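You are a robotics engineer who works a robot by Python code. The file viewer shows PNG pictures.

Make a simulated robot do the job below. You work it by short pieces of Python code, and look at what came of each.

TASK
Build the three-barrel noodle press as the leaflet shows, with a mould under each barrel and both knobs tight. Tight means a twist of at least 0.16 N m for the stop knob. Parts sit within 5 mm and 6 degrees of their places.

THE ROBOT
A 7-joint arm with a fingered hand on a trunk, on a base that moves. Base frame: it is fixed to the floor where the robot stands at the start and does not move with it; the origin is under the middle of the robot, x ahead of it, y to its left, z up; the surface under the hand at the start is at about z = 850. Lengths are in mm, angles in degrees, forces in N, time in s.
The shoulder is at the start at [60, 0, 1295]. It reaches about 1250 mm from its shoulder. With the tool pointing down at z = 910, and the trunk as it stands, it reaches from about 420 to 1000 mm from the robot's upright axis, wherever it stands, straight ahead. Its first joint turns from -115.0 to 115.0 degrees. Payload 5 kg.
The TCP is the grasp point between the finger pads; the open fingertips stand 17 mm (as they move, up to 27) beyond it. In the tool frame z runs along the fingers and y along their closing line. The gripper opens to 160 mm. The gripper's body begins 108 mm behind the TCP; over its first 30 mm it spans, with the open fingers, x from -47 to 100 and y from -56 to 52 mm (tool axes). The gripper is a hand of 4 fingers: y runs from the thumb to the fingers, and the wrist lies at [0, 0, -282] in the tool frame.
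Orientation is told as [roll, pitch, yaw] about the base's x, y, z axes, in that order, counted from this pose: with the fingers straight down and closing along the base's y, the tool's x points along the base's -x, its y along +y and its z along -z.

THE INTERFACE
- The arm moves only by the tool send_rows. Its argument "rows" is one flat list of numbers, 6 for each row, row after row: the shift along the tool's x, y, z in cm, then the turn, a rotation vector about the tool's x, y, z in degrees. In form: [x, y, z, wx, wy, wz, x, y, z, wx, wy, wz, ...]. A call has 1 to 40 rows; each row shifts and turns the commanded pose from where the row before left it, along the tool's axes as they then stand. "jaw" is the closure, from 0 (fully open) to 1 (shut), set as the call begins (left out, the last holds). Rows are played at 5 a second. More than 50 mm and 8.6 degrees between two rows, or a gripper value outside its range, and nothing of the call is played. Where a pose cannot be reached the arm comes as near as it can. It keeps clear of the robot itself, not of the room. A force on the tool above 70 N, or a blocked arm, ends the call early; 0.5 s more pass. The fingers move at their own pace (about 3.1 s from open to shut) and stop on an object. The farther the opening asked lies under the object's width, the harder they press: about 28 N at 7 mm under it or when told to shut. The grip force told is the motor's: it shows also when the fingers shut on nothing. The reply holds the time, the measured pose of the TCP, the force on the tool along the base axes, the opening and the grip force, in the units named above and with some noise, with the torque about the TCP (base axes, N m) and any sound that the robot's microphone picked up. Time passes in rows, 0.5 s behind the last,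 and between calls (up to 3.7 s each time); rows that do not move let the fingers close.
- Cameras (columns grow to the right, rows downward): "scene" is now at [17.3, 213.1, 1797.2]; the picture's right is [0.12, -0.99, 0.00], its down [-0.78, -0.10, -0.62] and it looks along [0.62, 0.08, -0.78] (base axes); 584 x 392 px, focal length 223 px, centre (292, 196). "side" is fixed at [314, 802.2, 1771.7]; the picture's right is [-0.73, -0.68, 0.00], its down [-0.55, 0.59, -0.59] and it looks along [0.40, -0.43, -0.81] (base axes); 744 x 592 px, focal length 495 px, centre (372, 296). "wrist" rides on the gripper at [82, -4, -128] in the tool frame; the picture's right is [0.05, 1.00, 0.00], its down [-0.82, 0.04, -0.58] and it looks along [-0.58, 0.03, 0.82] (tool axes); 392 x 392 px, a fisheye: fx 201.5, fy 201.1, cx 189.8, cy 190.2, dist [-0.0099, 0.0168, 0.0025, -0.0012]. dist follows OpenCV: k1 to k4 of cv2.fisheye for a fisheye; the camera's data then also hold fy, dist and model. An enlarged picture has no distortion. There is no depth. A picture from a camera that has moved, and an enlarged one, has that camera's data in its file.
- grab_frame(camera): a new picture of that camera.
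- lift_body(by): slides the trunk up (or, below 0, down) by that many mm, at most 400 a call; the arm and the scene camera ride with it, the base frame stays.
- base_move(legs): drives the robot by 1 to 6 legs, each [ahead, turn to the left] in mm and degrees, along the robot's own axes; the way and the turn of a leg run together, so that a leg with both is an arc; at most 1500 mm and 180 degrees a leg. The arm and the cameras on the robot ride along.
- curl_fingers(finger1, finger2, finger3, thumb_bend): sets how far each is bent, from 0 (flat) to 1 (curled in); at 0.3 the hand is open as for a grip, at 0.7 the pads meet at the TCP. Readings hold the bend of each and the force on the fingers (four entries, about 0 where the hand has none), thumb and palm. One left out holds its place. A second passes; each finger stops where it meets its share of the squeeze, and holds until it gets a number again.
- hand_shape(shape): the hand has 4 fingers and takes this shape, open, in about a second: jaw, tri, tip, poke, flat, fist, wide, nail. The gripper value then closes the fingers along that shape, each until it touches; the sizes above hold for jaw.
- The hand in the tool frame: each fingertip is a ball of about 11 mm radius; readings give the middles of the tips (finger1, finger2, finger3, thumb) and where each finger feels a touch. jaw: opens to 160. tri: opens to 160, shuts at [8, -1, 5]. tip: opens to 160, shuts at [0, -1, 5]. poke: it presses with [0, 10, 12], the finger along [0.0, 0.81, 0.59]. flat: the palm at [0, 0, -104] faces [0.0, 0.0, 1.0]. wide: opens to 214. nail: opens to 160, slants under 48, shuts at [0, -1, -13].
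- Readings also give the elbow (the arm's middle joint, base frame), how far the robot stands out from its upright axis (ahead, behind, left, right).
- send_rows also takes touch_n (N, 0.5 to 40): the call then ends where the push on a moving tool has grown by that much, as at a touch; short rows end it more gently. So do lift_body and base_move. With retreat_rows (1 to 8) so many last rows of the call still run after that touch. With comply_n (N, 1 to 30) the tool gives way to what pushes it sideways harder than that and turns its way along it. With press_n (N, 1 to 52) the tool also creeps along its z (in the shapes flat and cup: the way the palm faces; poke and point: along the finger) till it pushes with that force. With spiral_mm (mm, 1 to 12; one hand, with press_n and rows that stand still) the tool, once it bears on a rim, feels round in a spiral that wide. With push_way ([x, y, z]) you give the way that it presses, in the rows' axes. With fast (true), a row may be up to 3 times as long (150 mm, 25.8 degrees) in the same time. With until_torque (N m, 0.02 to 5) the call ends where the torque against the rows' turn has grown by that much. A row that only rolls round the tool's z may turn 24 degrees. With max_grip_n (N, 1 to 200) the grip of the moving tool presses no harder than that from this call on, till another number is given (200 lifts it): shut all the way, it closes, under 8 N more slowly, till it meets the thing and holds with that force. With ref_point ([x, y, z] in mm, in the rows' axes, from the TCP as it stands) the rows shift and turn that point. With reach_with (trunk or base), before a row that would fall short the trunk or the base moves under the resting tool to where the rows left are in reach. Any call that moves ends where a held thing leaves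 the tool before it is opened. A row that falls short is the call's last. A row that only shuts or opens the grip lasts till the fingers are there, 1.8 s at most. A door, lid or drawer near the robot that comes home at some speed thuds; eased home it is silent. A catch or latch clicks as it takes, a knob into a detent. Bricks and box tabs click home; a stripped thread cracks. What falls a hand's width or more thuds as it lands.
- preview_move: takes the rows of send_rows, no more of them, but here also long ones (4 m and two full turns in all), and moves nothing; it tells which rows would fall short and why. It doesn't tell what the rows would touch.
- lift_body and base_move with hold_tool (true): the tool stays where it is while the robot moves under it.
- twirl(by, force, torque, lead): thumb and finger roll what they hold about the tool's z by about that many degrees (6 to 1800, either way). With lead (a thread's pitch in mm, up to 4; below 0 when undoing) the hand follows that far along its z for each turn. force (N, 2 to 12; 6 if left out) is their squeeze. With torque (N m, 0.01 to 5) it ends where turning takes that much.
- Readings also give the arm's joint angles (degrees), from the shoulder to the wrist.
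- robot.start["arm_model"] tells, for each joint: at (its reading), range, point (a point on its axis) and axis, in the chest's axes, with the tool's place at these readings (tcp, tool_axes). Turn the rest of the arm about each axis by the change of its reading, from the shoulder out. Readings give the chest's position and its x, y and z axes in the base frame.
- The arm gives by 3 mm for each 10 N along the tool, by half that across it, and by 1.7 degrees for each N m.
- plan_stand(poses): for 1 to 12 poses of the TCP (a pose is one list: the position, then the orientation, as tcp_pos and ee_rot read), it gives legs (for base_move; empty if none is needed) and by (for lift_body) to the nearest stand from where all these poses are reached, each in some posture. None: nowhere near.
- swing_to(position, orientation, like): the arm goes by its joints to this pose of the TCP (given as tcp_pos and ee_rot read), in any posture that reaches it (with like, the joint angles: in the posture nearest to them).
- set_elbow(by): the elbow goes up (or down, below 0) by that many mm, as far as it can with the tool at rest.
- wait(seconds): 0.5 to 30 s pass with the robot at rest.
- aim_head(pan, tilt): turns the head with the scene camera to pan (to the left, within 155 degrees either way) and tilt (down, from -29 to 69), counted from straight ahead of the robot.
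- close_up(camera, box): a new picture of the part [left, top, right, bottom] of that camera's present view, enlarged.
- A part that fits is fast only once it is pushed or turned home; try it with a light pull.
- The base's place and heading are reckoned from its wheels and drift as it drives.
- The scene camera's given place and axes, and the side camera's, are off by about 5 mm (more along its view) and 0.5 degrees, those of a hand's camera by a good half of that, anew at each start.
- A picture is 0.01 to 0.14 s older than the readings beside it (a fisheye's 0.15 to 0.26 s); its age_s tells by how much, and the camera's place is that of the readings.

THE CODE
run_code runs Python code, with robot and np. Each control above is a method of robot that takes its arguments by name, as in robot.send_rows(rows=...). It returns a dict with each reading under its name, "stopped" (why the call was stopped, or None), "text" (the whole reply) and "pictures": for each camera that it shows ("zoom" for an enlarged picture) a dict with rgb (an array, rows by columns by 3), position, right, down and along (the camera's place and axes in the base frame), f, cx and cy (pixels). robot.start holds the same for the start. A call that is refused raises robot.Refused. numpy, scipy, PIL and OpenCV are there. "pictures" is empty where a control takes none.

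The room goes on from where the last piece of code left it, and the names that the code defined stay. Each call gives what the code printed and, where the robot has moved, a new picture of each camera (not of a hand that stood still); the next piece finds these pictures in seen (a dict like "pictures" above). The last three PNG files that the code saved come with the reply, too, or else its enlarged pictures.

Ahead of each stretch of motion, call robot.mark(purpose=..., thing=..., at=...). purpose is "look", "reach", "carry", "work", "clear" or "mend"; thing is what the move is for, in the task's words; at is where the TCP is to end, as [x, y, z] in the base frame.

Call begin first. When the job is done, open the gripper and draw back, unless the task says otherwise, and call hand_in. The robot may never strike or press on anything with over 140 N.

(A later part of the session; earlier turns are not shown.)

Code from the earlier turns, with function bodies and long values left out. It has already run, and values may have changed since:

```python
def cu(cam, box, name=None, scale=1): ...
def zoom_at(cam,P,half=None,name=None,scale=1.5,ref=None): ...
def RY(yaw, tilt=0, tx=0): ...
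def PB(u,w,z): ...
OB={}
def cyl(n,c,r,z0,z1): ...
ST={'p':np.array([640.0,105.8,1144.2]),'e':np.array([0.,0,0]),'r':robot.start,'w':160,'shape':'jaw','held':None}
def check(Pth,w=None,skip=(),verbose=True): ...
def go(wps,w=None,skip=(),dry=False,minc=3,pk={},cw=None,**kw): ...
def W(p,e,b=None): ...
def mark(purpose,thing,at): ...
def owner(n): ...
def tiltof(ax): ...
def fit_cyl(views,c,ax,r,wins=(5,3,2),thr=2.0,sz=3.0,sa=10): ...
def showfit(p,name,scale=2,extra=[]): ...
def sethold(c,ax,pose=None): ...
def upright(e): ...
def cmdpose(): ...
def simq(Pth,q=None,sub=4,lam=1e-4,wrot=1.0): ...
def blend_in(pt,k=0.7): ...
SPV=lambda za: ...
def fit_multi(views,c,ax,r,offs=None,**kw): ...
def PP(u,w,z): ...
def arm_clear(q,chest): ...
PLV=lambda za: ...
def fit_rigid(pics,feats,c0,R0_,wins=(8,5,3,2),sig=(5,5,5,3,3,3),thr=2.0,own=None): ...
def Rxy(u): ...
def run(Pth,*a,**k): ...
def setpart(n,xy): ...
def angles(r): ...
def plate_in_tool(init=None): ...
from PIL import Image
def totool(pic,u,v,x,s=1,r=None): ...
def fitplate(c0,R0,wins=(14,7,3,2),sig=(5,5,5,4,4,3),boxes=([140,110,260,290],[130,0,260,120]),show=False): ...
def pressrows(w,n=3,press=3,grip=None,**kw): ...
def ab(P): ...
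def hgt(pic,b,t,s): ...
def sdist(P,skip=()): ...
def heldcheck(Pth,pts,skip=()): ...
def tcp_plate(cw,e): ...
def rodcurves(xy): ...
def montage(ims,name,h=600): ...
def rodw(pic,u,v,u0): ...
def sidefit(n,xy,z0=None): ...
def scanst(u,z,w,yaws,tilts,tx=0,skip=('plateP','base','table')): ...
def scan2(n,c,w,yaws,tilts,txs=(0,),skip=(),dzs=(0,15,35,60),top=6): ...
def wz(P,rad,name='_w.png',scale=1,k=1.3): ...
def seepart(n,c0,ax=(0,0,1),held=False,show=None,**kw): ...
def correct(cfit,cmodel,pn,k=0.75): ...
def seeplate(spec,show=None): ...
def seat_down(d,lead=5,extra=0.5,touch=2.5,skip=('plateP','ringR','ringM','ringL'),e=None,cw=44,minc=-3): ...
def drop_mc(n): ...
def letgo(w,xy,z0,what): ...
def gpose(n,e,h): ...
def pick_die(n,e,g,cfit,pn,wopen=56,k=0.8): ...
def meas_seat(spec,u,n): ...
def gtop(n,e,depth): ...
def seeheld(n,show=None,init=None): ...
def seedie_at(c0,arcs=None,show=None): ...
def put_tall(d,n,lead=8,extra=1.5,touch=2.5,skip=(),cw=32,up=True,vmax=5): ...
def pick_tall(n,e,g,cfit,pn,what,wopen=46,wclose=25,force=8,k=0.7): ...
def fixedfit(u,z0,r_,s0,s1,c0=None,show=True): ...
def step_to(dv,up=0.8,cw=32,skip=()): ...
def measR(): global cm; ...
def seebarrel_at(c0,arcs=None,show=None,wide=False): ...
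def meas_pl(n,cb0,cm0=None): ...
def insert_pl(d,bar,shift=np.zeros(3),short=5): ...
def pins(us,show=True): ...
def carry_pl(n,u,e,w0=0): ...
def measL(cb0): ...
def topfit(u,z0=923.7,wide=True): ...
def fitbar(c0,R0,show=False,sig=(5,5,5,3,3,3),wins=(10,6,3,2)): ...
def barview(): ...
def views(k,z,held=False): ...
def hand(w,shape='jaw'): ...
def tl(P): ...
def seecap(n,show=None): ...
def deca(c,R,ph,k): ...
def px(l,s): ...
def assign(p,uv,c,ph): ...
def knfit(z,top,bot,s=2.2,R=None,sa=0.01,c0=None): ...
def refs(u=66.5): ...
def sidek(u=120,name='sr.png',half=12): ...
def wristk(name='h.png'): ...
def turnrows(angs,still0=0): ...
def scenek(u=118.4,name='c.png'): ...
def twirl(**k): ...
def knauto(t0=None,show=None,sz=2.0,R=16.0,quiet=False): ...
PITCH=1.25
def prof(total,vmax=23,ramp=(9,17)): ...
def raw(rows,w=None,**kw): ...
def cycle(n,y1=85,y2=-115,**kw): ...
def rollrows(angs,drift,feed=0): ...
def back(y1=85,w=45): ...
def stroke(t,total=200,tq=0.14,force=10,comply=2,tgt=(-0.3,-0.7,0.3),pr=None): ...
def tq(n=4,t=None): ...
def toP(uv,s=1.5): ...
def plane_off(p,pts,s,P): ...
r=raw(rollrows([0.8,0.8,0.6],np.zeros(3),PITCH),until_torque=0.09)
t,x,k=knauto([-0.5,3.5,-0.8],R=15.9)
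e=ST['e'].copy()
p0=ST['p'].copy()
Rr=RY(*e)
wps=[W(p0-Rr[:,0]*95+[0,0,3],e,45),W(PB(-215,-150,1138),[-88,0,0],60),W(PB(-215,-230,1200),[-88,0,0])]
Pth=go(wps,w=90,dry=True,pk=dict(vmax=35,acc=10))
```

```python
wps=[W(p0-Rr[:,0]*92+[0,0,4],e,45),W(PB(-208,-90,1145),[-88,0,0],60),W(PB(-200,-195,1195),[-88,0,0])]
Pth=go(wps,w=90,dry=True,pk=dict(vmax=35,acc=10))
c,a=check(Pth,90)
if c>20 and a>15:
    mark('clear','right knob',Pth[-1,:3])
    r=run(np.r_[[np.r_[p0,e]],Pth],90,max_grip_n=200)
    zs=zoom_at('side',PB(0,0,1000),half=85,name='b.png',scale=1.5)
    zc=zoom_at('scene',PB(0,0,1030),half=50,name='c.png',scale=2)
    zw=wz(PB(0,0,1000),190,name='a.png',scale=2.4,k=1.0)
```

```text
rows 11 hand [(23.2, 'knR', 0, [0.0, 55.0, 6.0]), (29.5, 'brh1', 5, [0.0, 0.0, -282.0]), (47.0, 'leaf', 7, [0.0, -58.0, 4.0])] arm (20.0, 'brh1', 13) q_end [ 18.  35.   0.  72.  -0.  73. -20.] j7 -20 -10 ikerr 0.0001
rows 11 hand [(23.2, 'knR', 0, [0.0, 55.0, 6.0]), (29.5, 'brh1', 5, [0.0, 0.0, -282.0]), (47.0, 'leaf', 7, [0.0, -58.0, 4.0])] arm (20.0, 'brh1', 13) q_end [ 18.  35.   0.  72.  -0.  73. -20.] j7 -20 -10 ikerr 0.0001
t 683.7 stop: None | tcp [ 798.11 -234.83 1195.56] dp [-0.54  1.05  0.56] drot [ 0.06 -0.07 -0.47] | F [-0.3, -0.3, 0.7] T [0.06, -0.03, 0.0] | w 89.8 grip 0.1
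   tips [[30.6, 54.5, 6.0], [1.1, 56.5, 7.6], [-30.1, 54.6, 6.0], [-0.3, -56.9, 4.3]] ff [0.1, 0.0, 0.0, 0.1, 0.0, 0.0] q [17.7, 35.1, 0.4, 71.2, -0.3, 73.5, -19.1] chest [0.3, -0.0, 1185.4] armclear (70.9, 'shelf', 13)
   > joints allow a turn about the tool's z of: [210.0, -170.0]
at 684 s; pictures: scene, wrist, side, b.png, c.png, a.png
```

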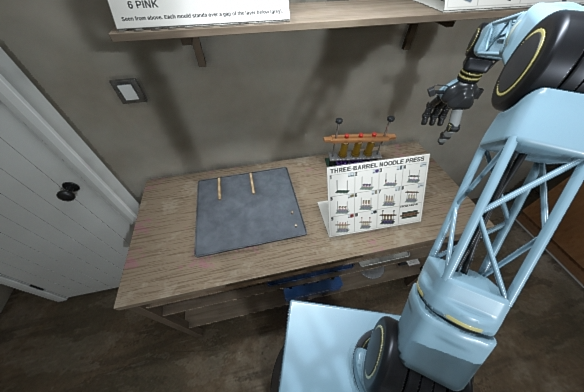

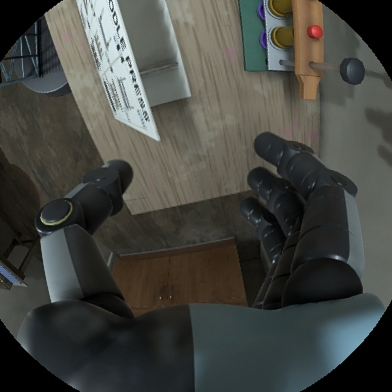

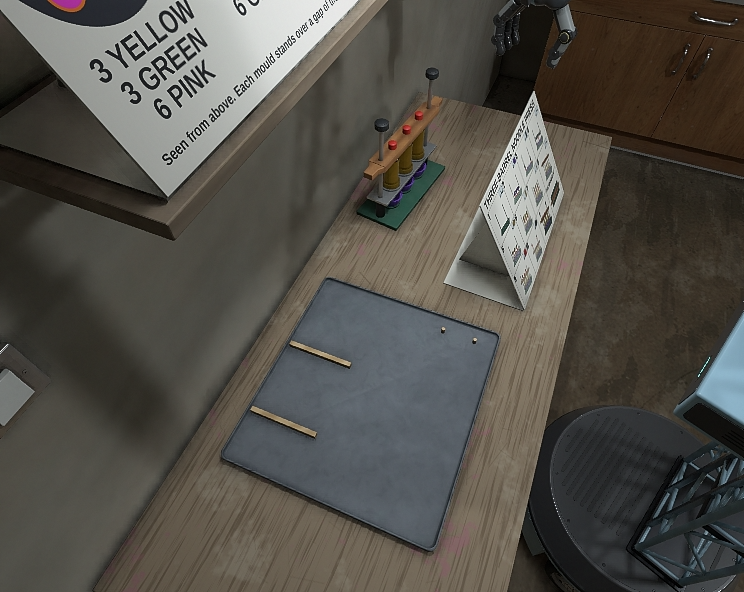

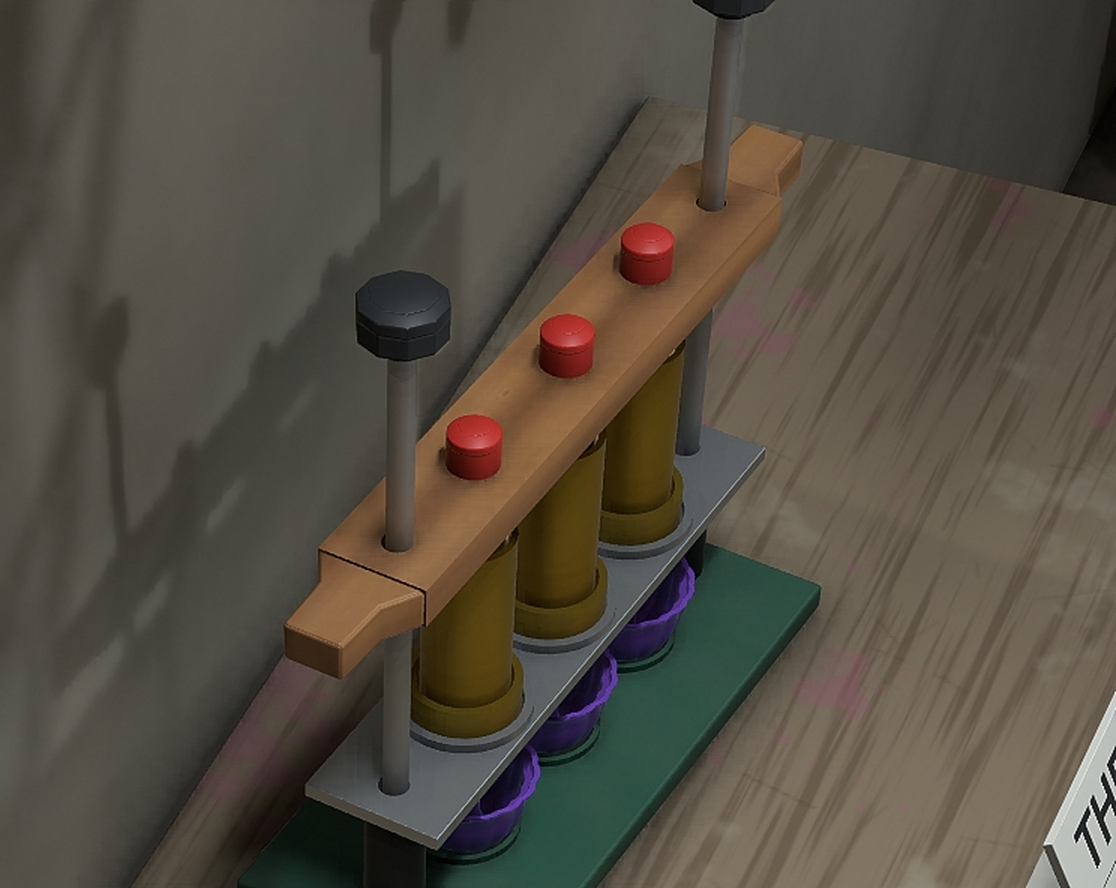

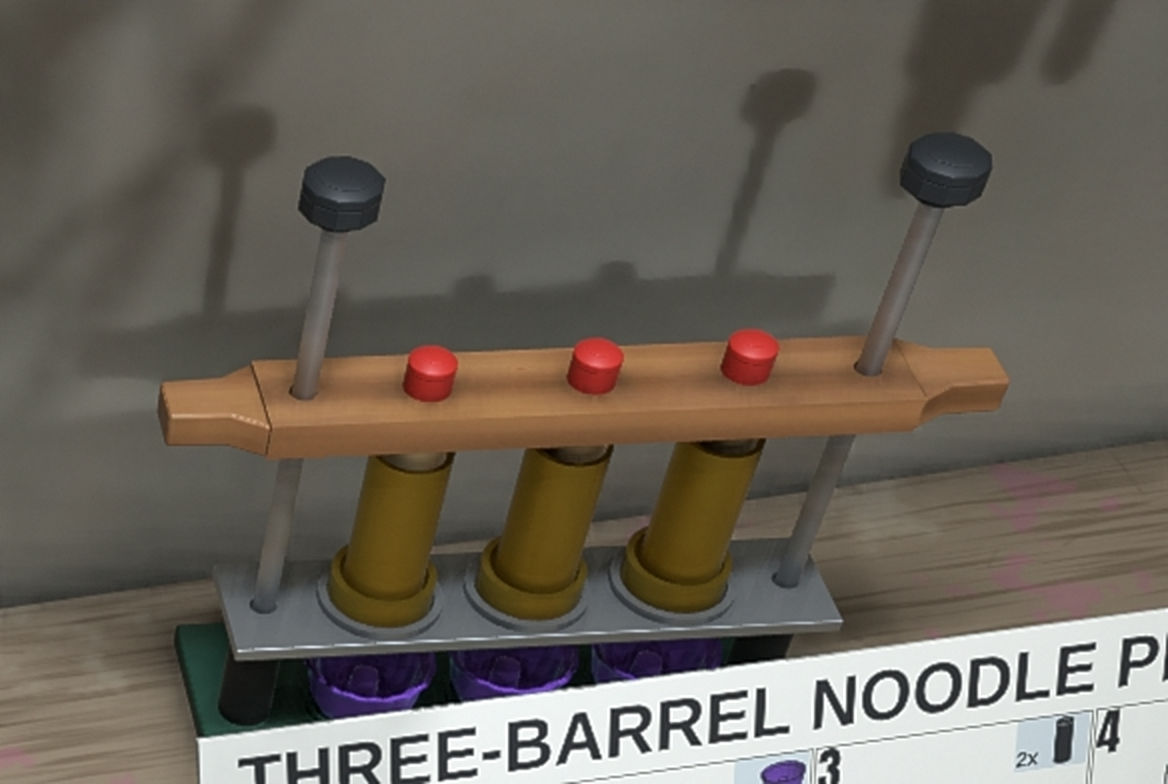

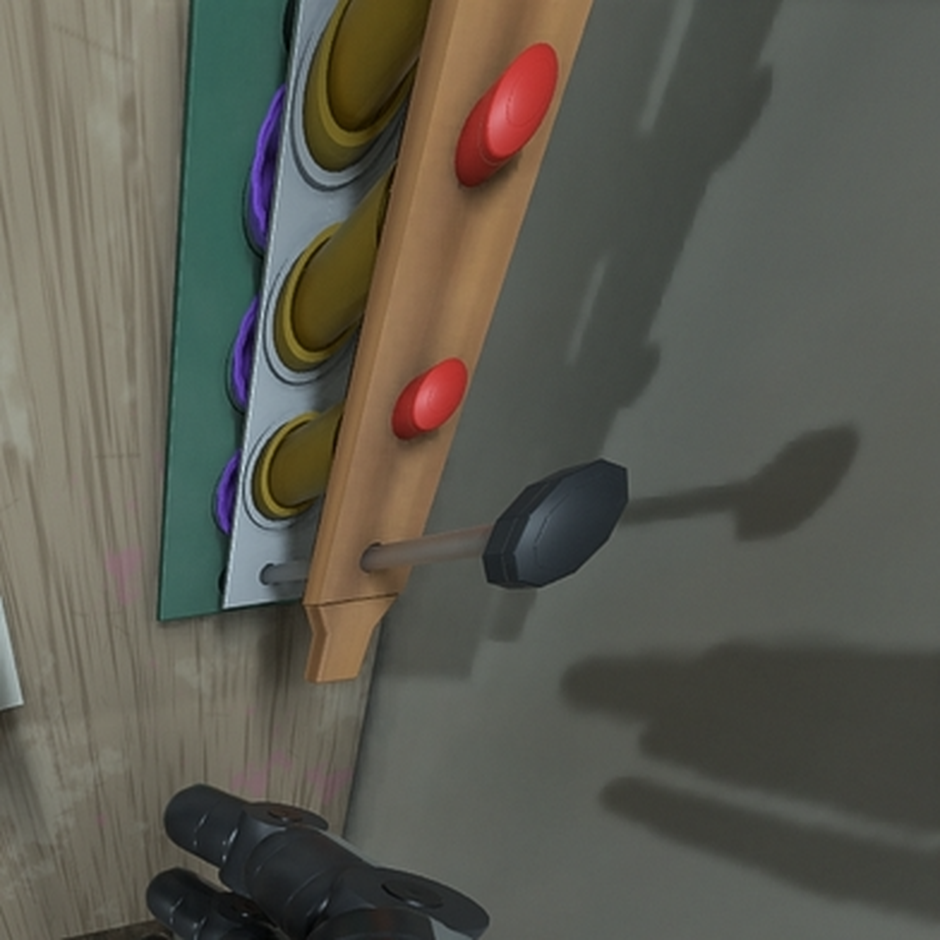

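```python
zl=cu('scene',[318,148,448,240],'c.png',2.4)
a=sidek(-118.4,'_r.png'); b=sidek(118.4,'_l.png',half=16)
im=np.hstack([np.array(Image.open('_l.png'))[150:800,250:870],np.array(Image.open('_r.png'))[150:800,250:870]]); Image.fromarray(im).save('a.png')
zm=zoom_at('side',PB(0,-5,885),half=50,name='b.png',scale=1.6)
im=np.clip((zm['rgb'].astype(float)/255)**0.65*290,0,255).astype(np.uint8); Image.fromarray(im).resize((1190,947),Image.LANCZOS).save('b.png')
```

```text
at 684 s; pictures: _l.png, a.png, b.png
```

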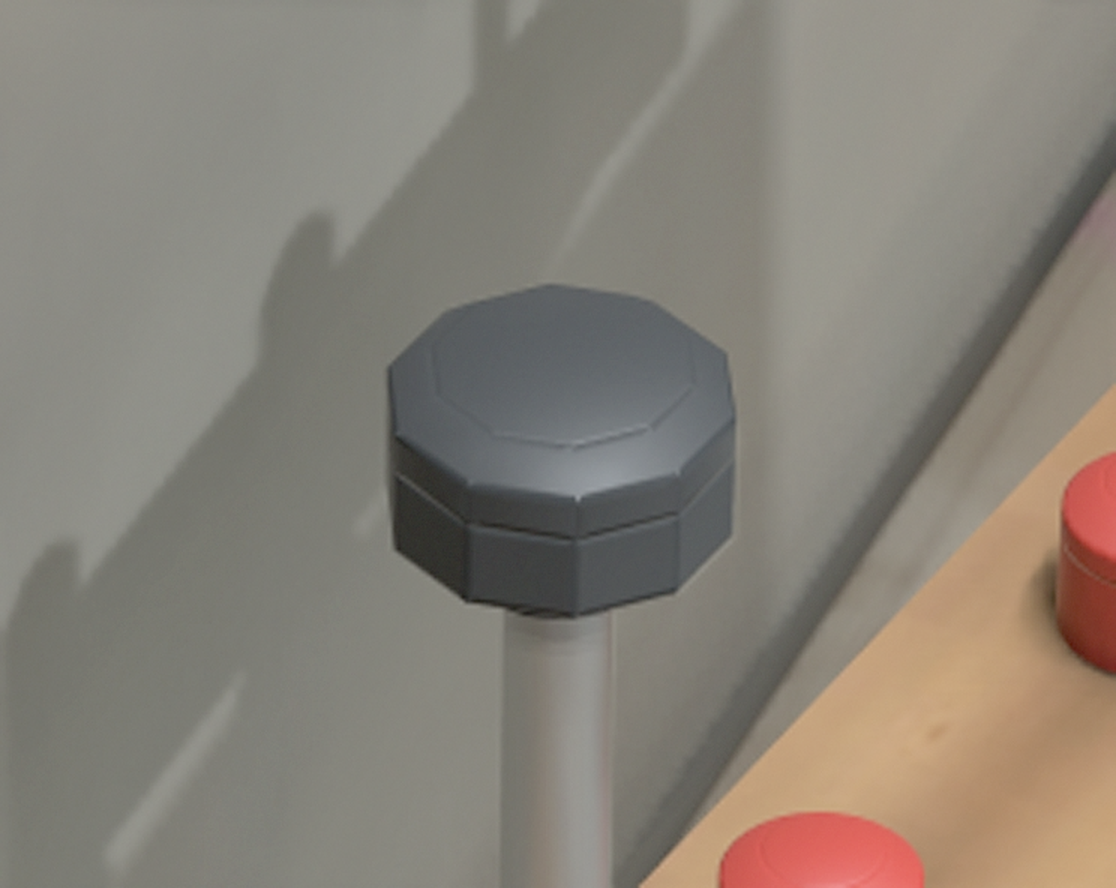

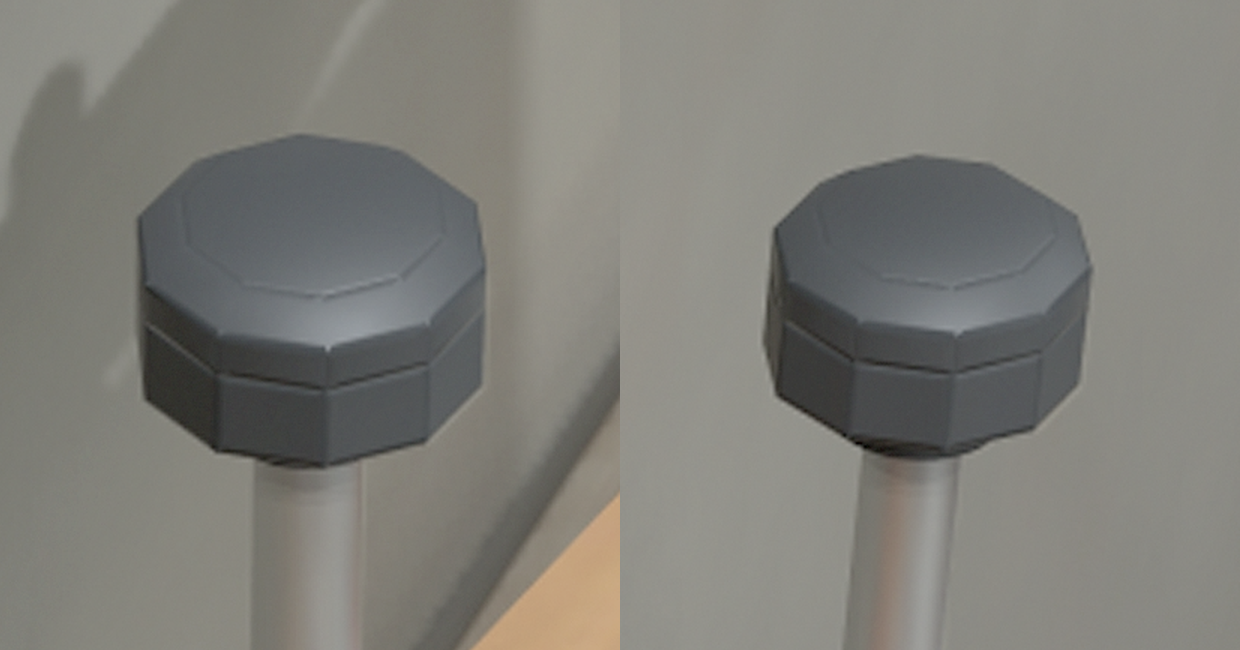

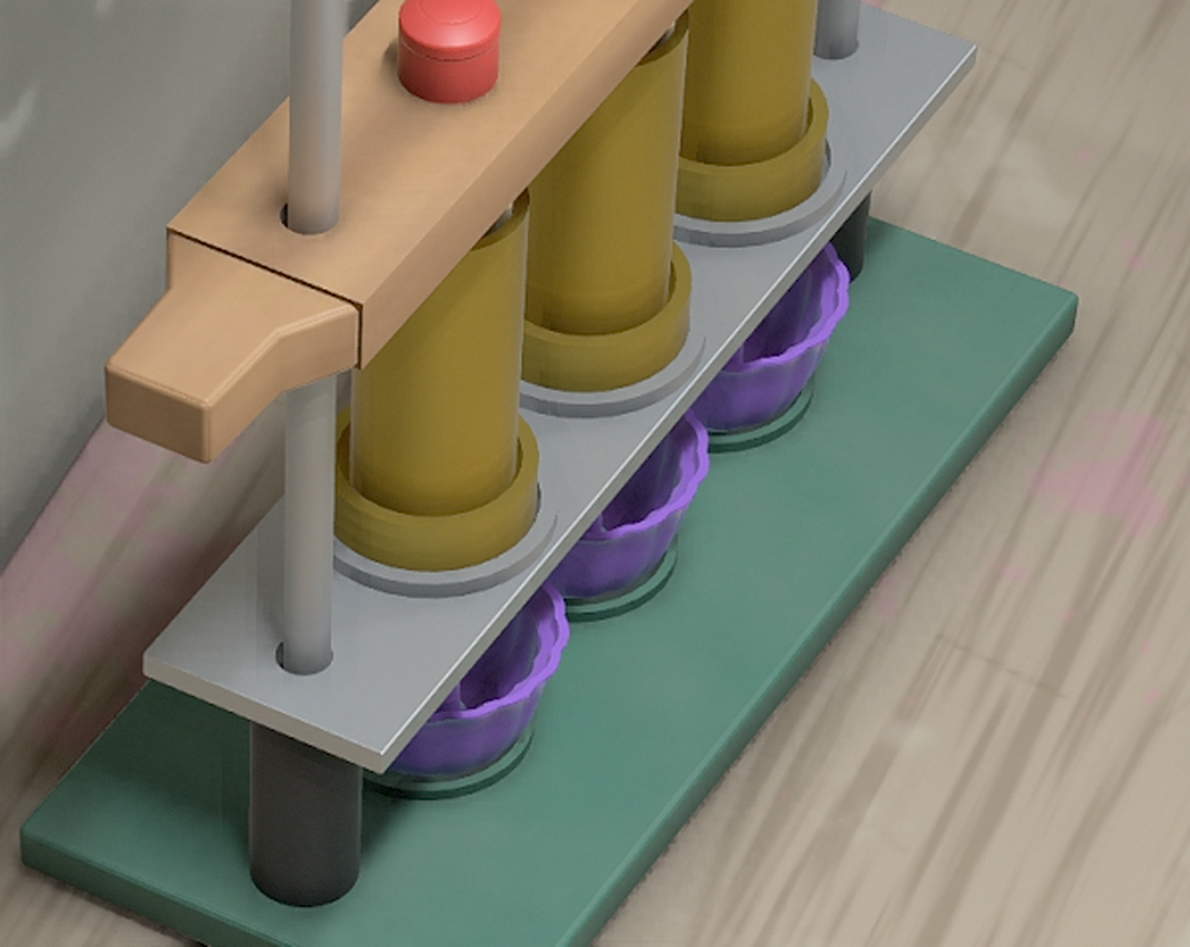

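```python
zl=cu('scene',[318,150,448,237],'c.png',2.4)
```

```text
at 684 s; pictures: c.png
```

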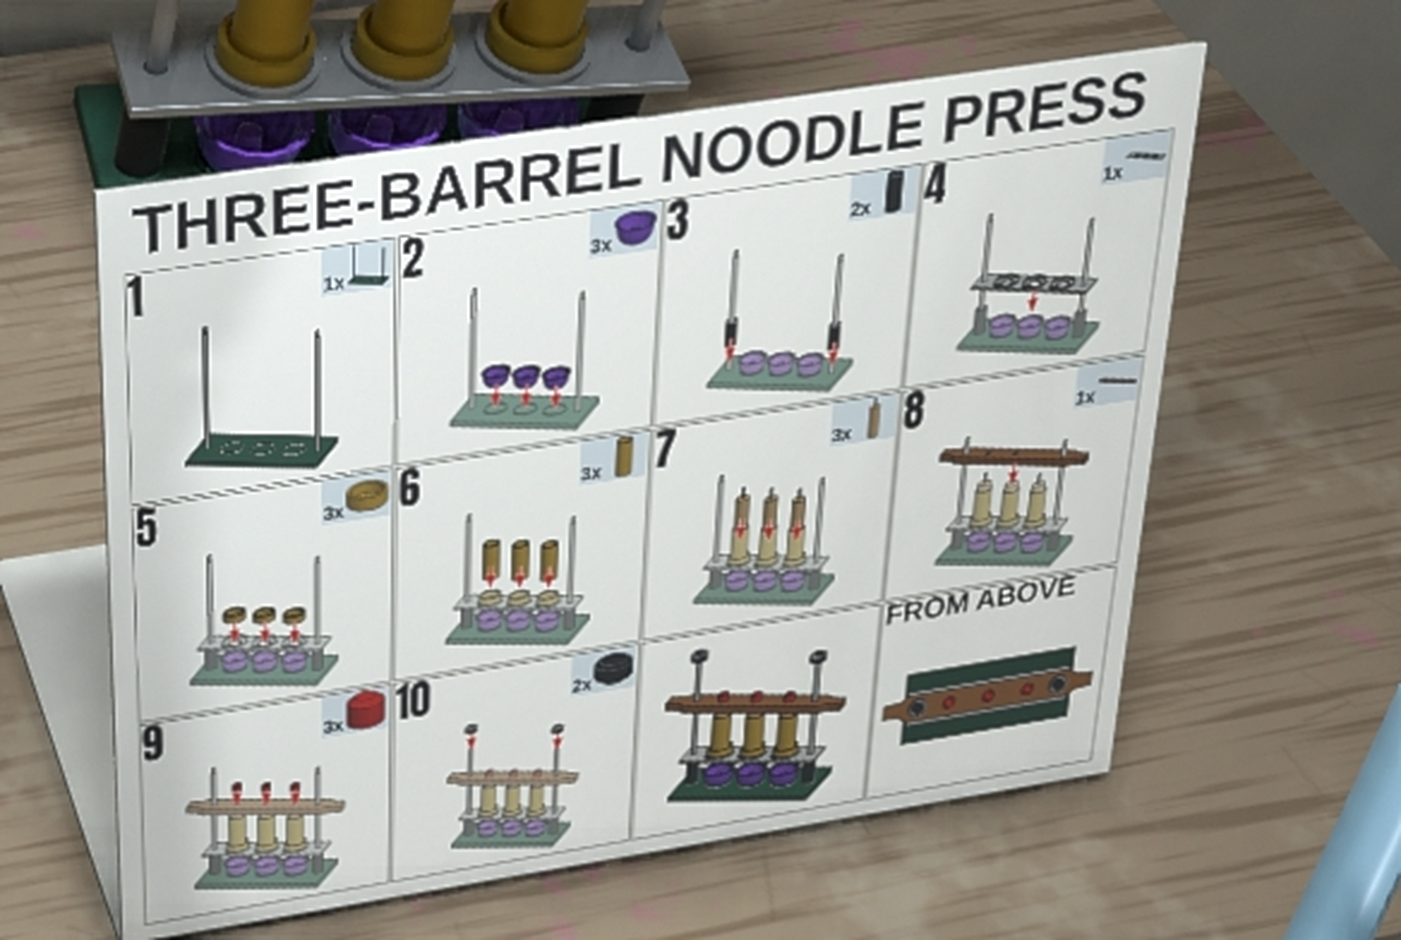

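Request:
hand_in()

```text
Handed in.
```

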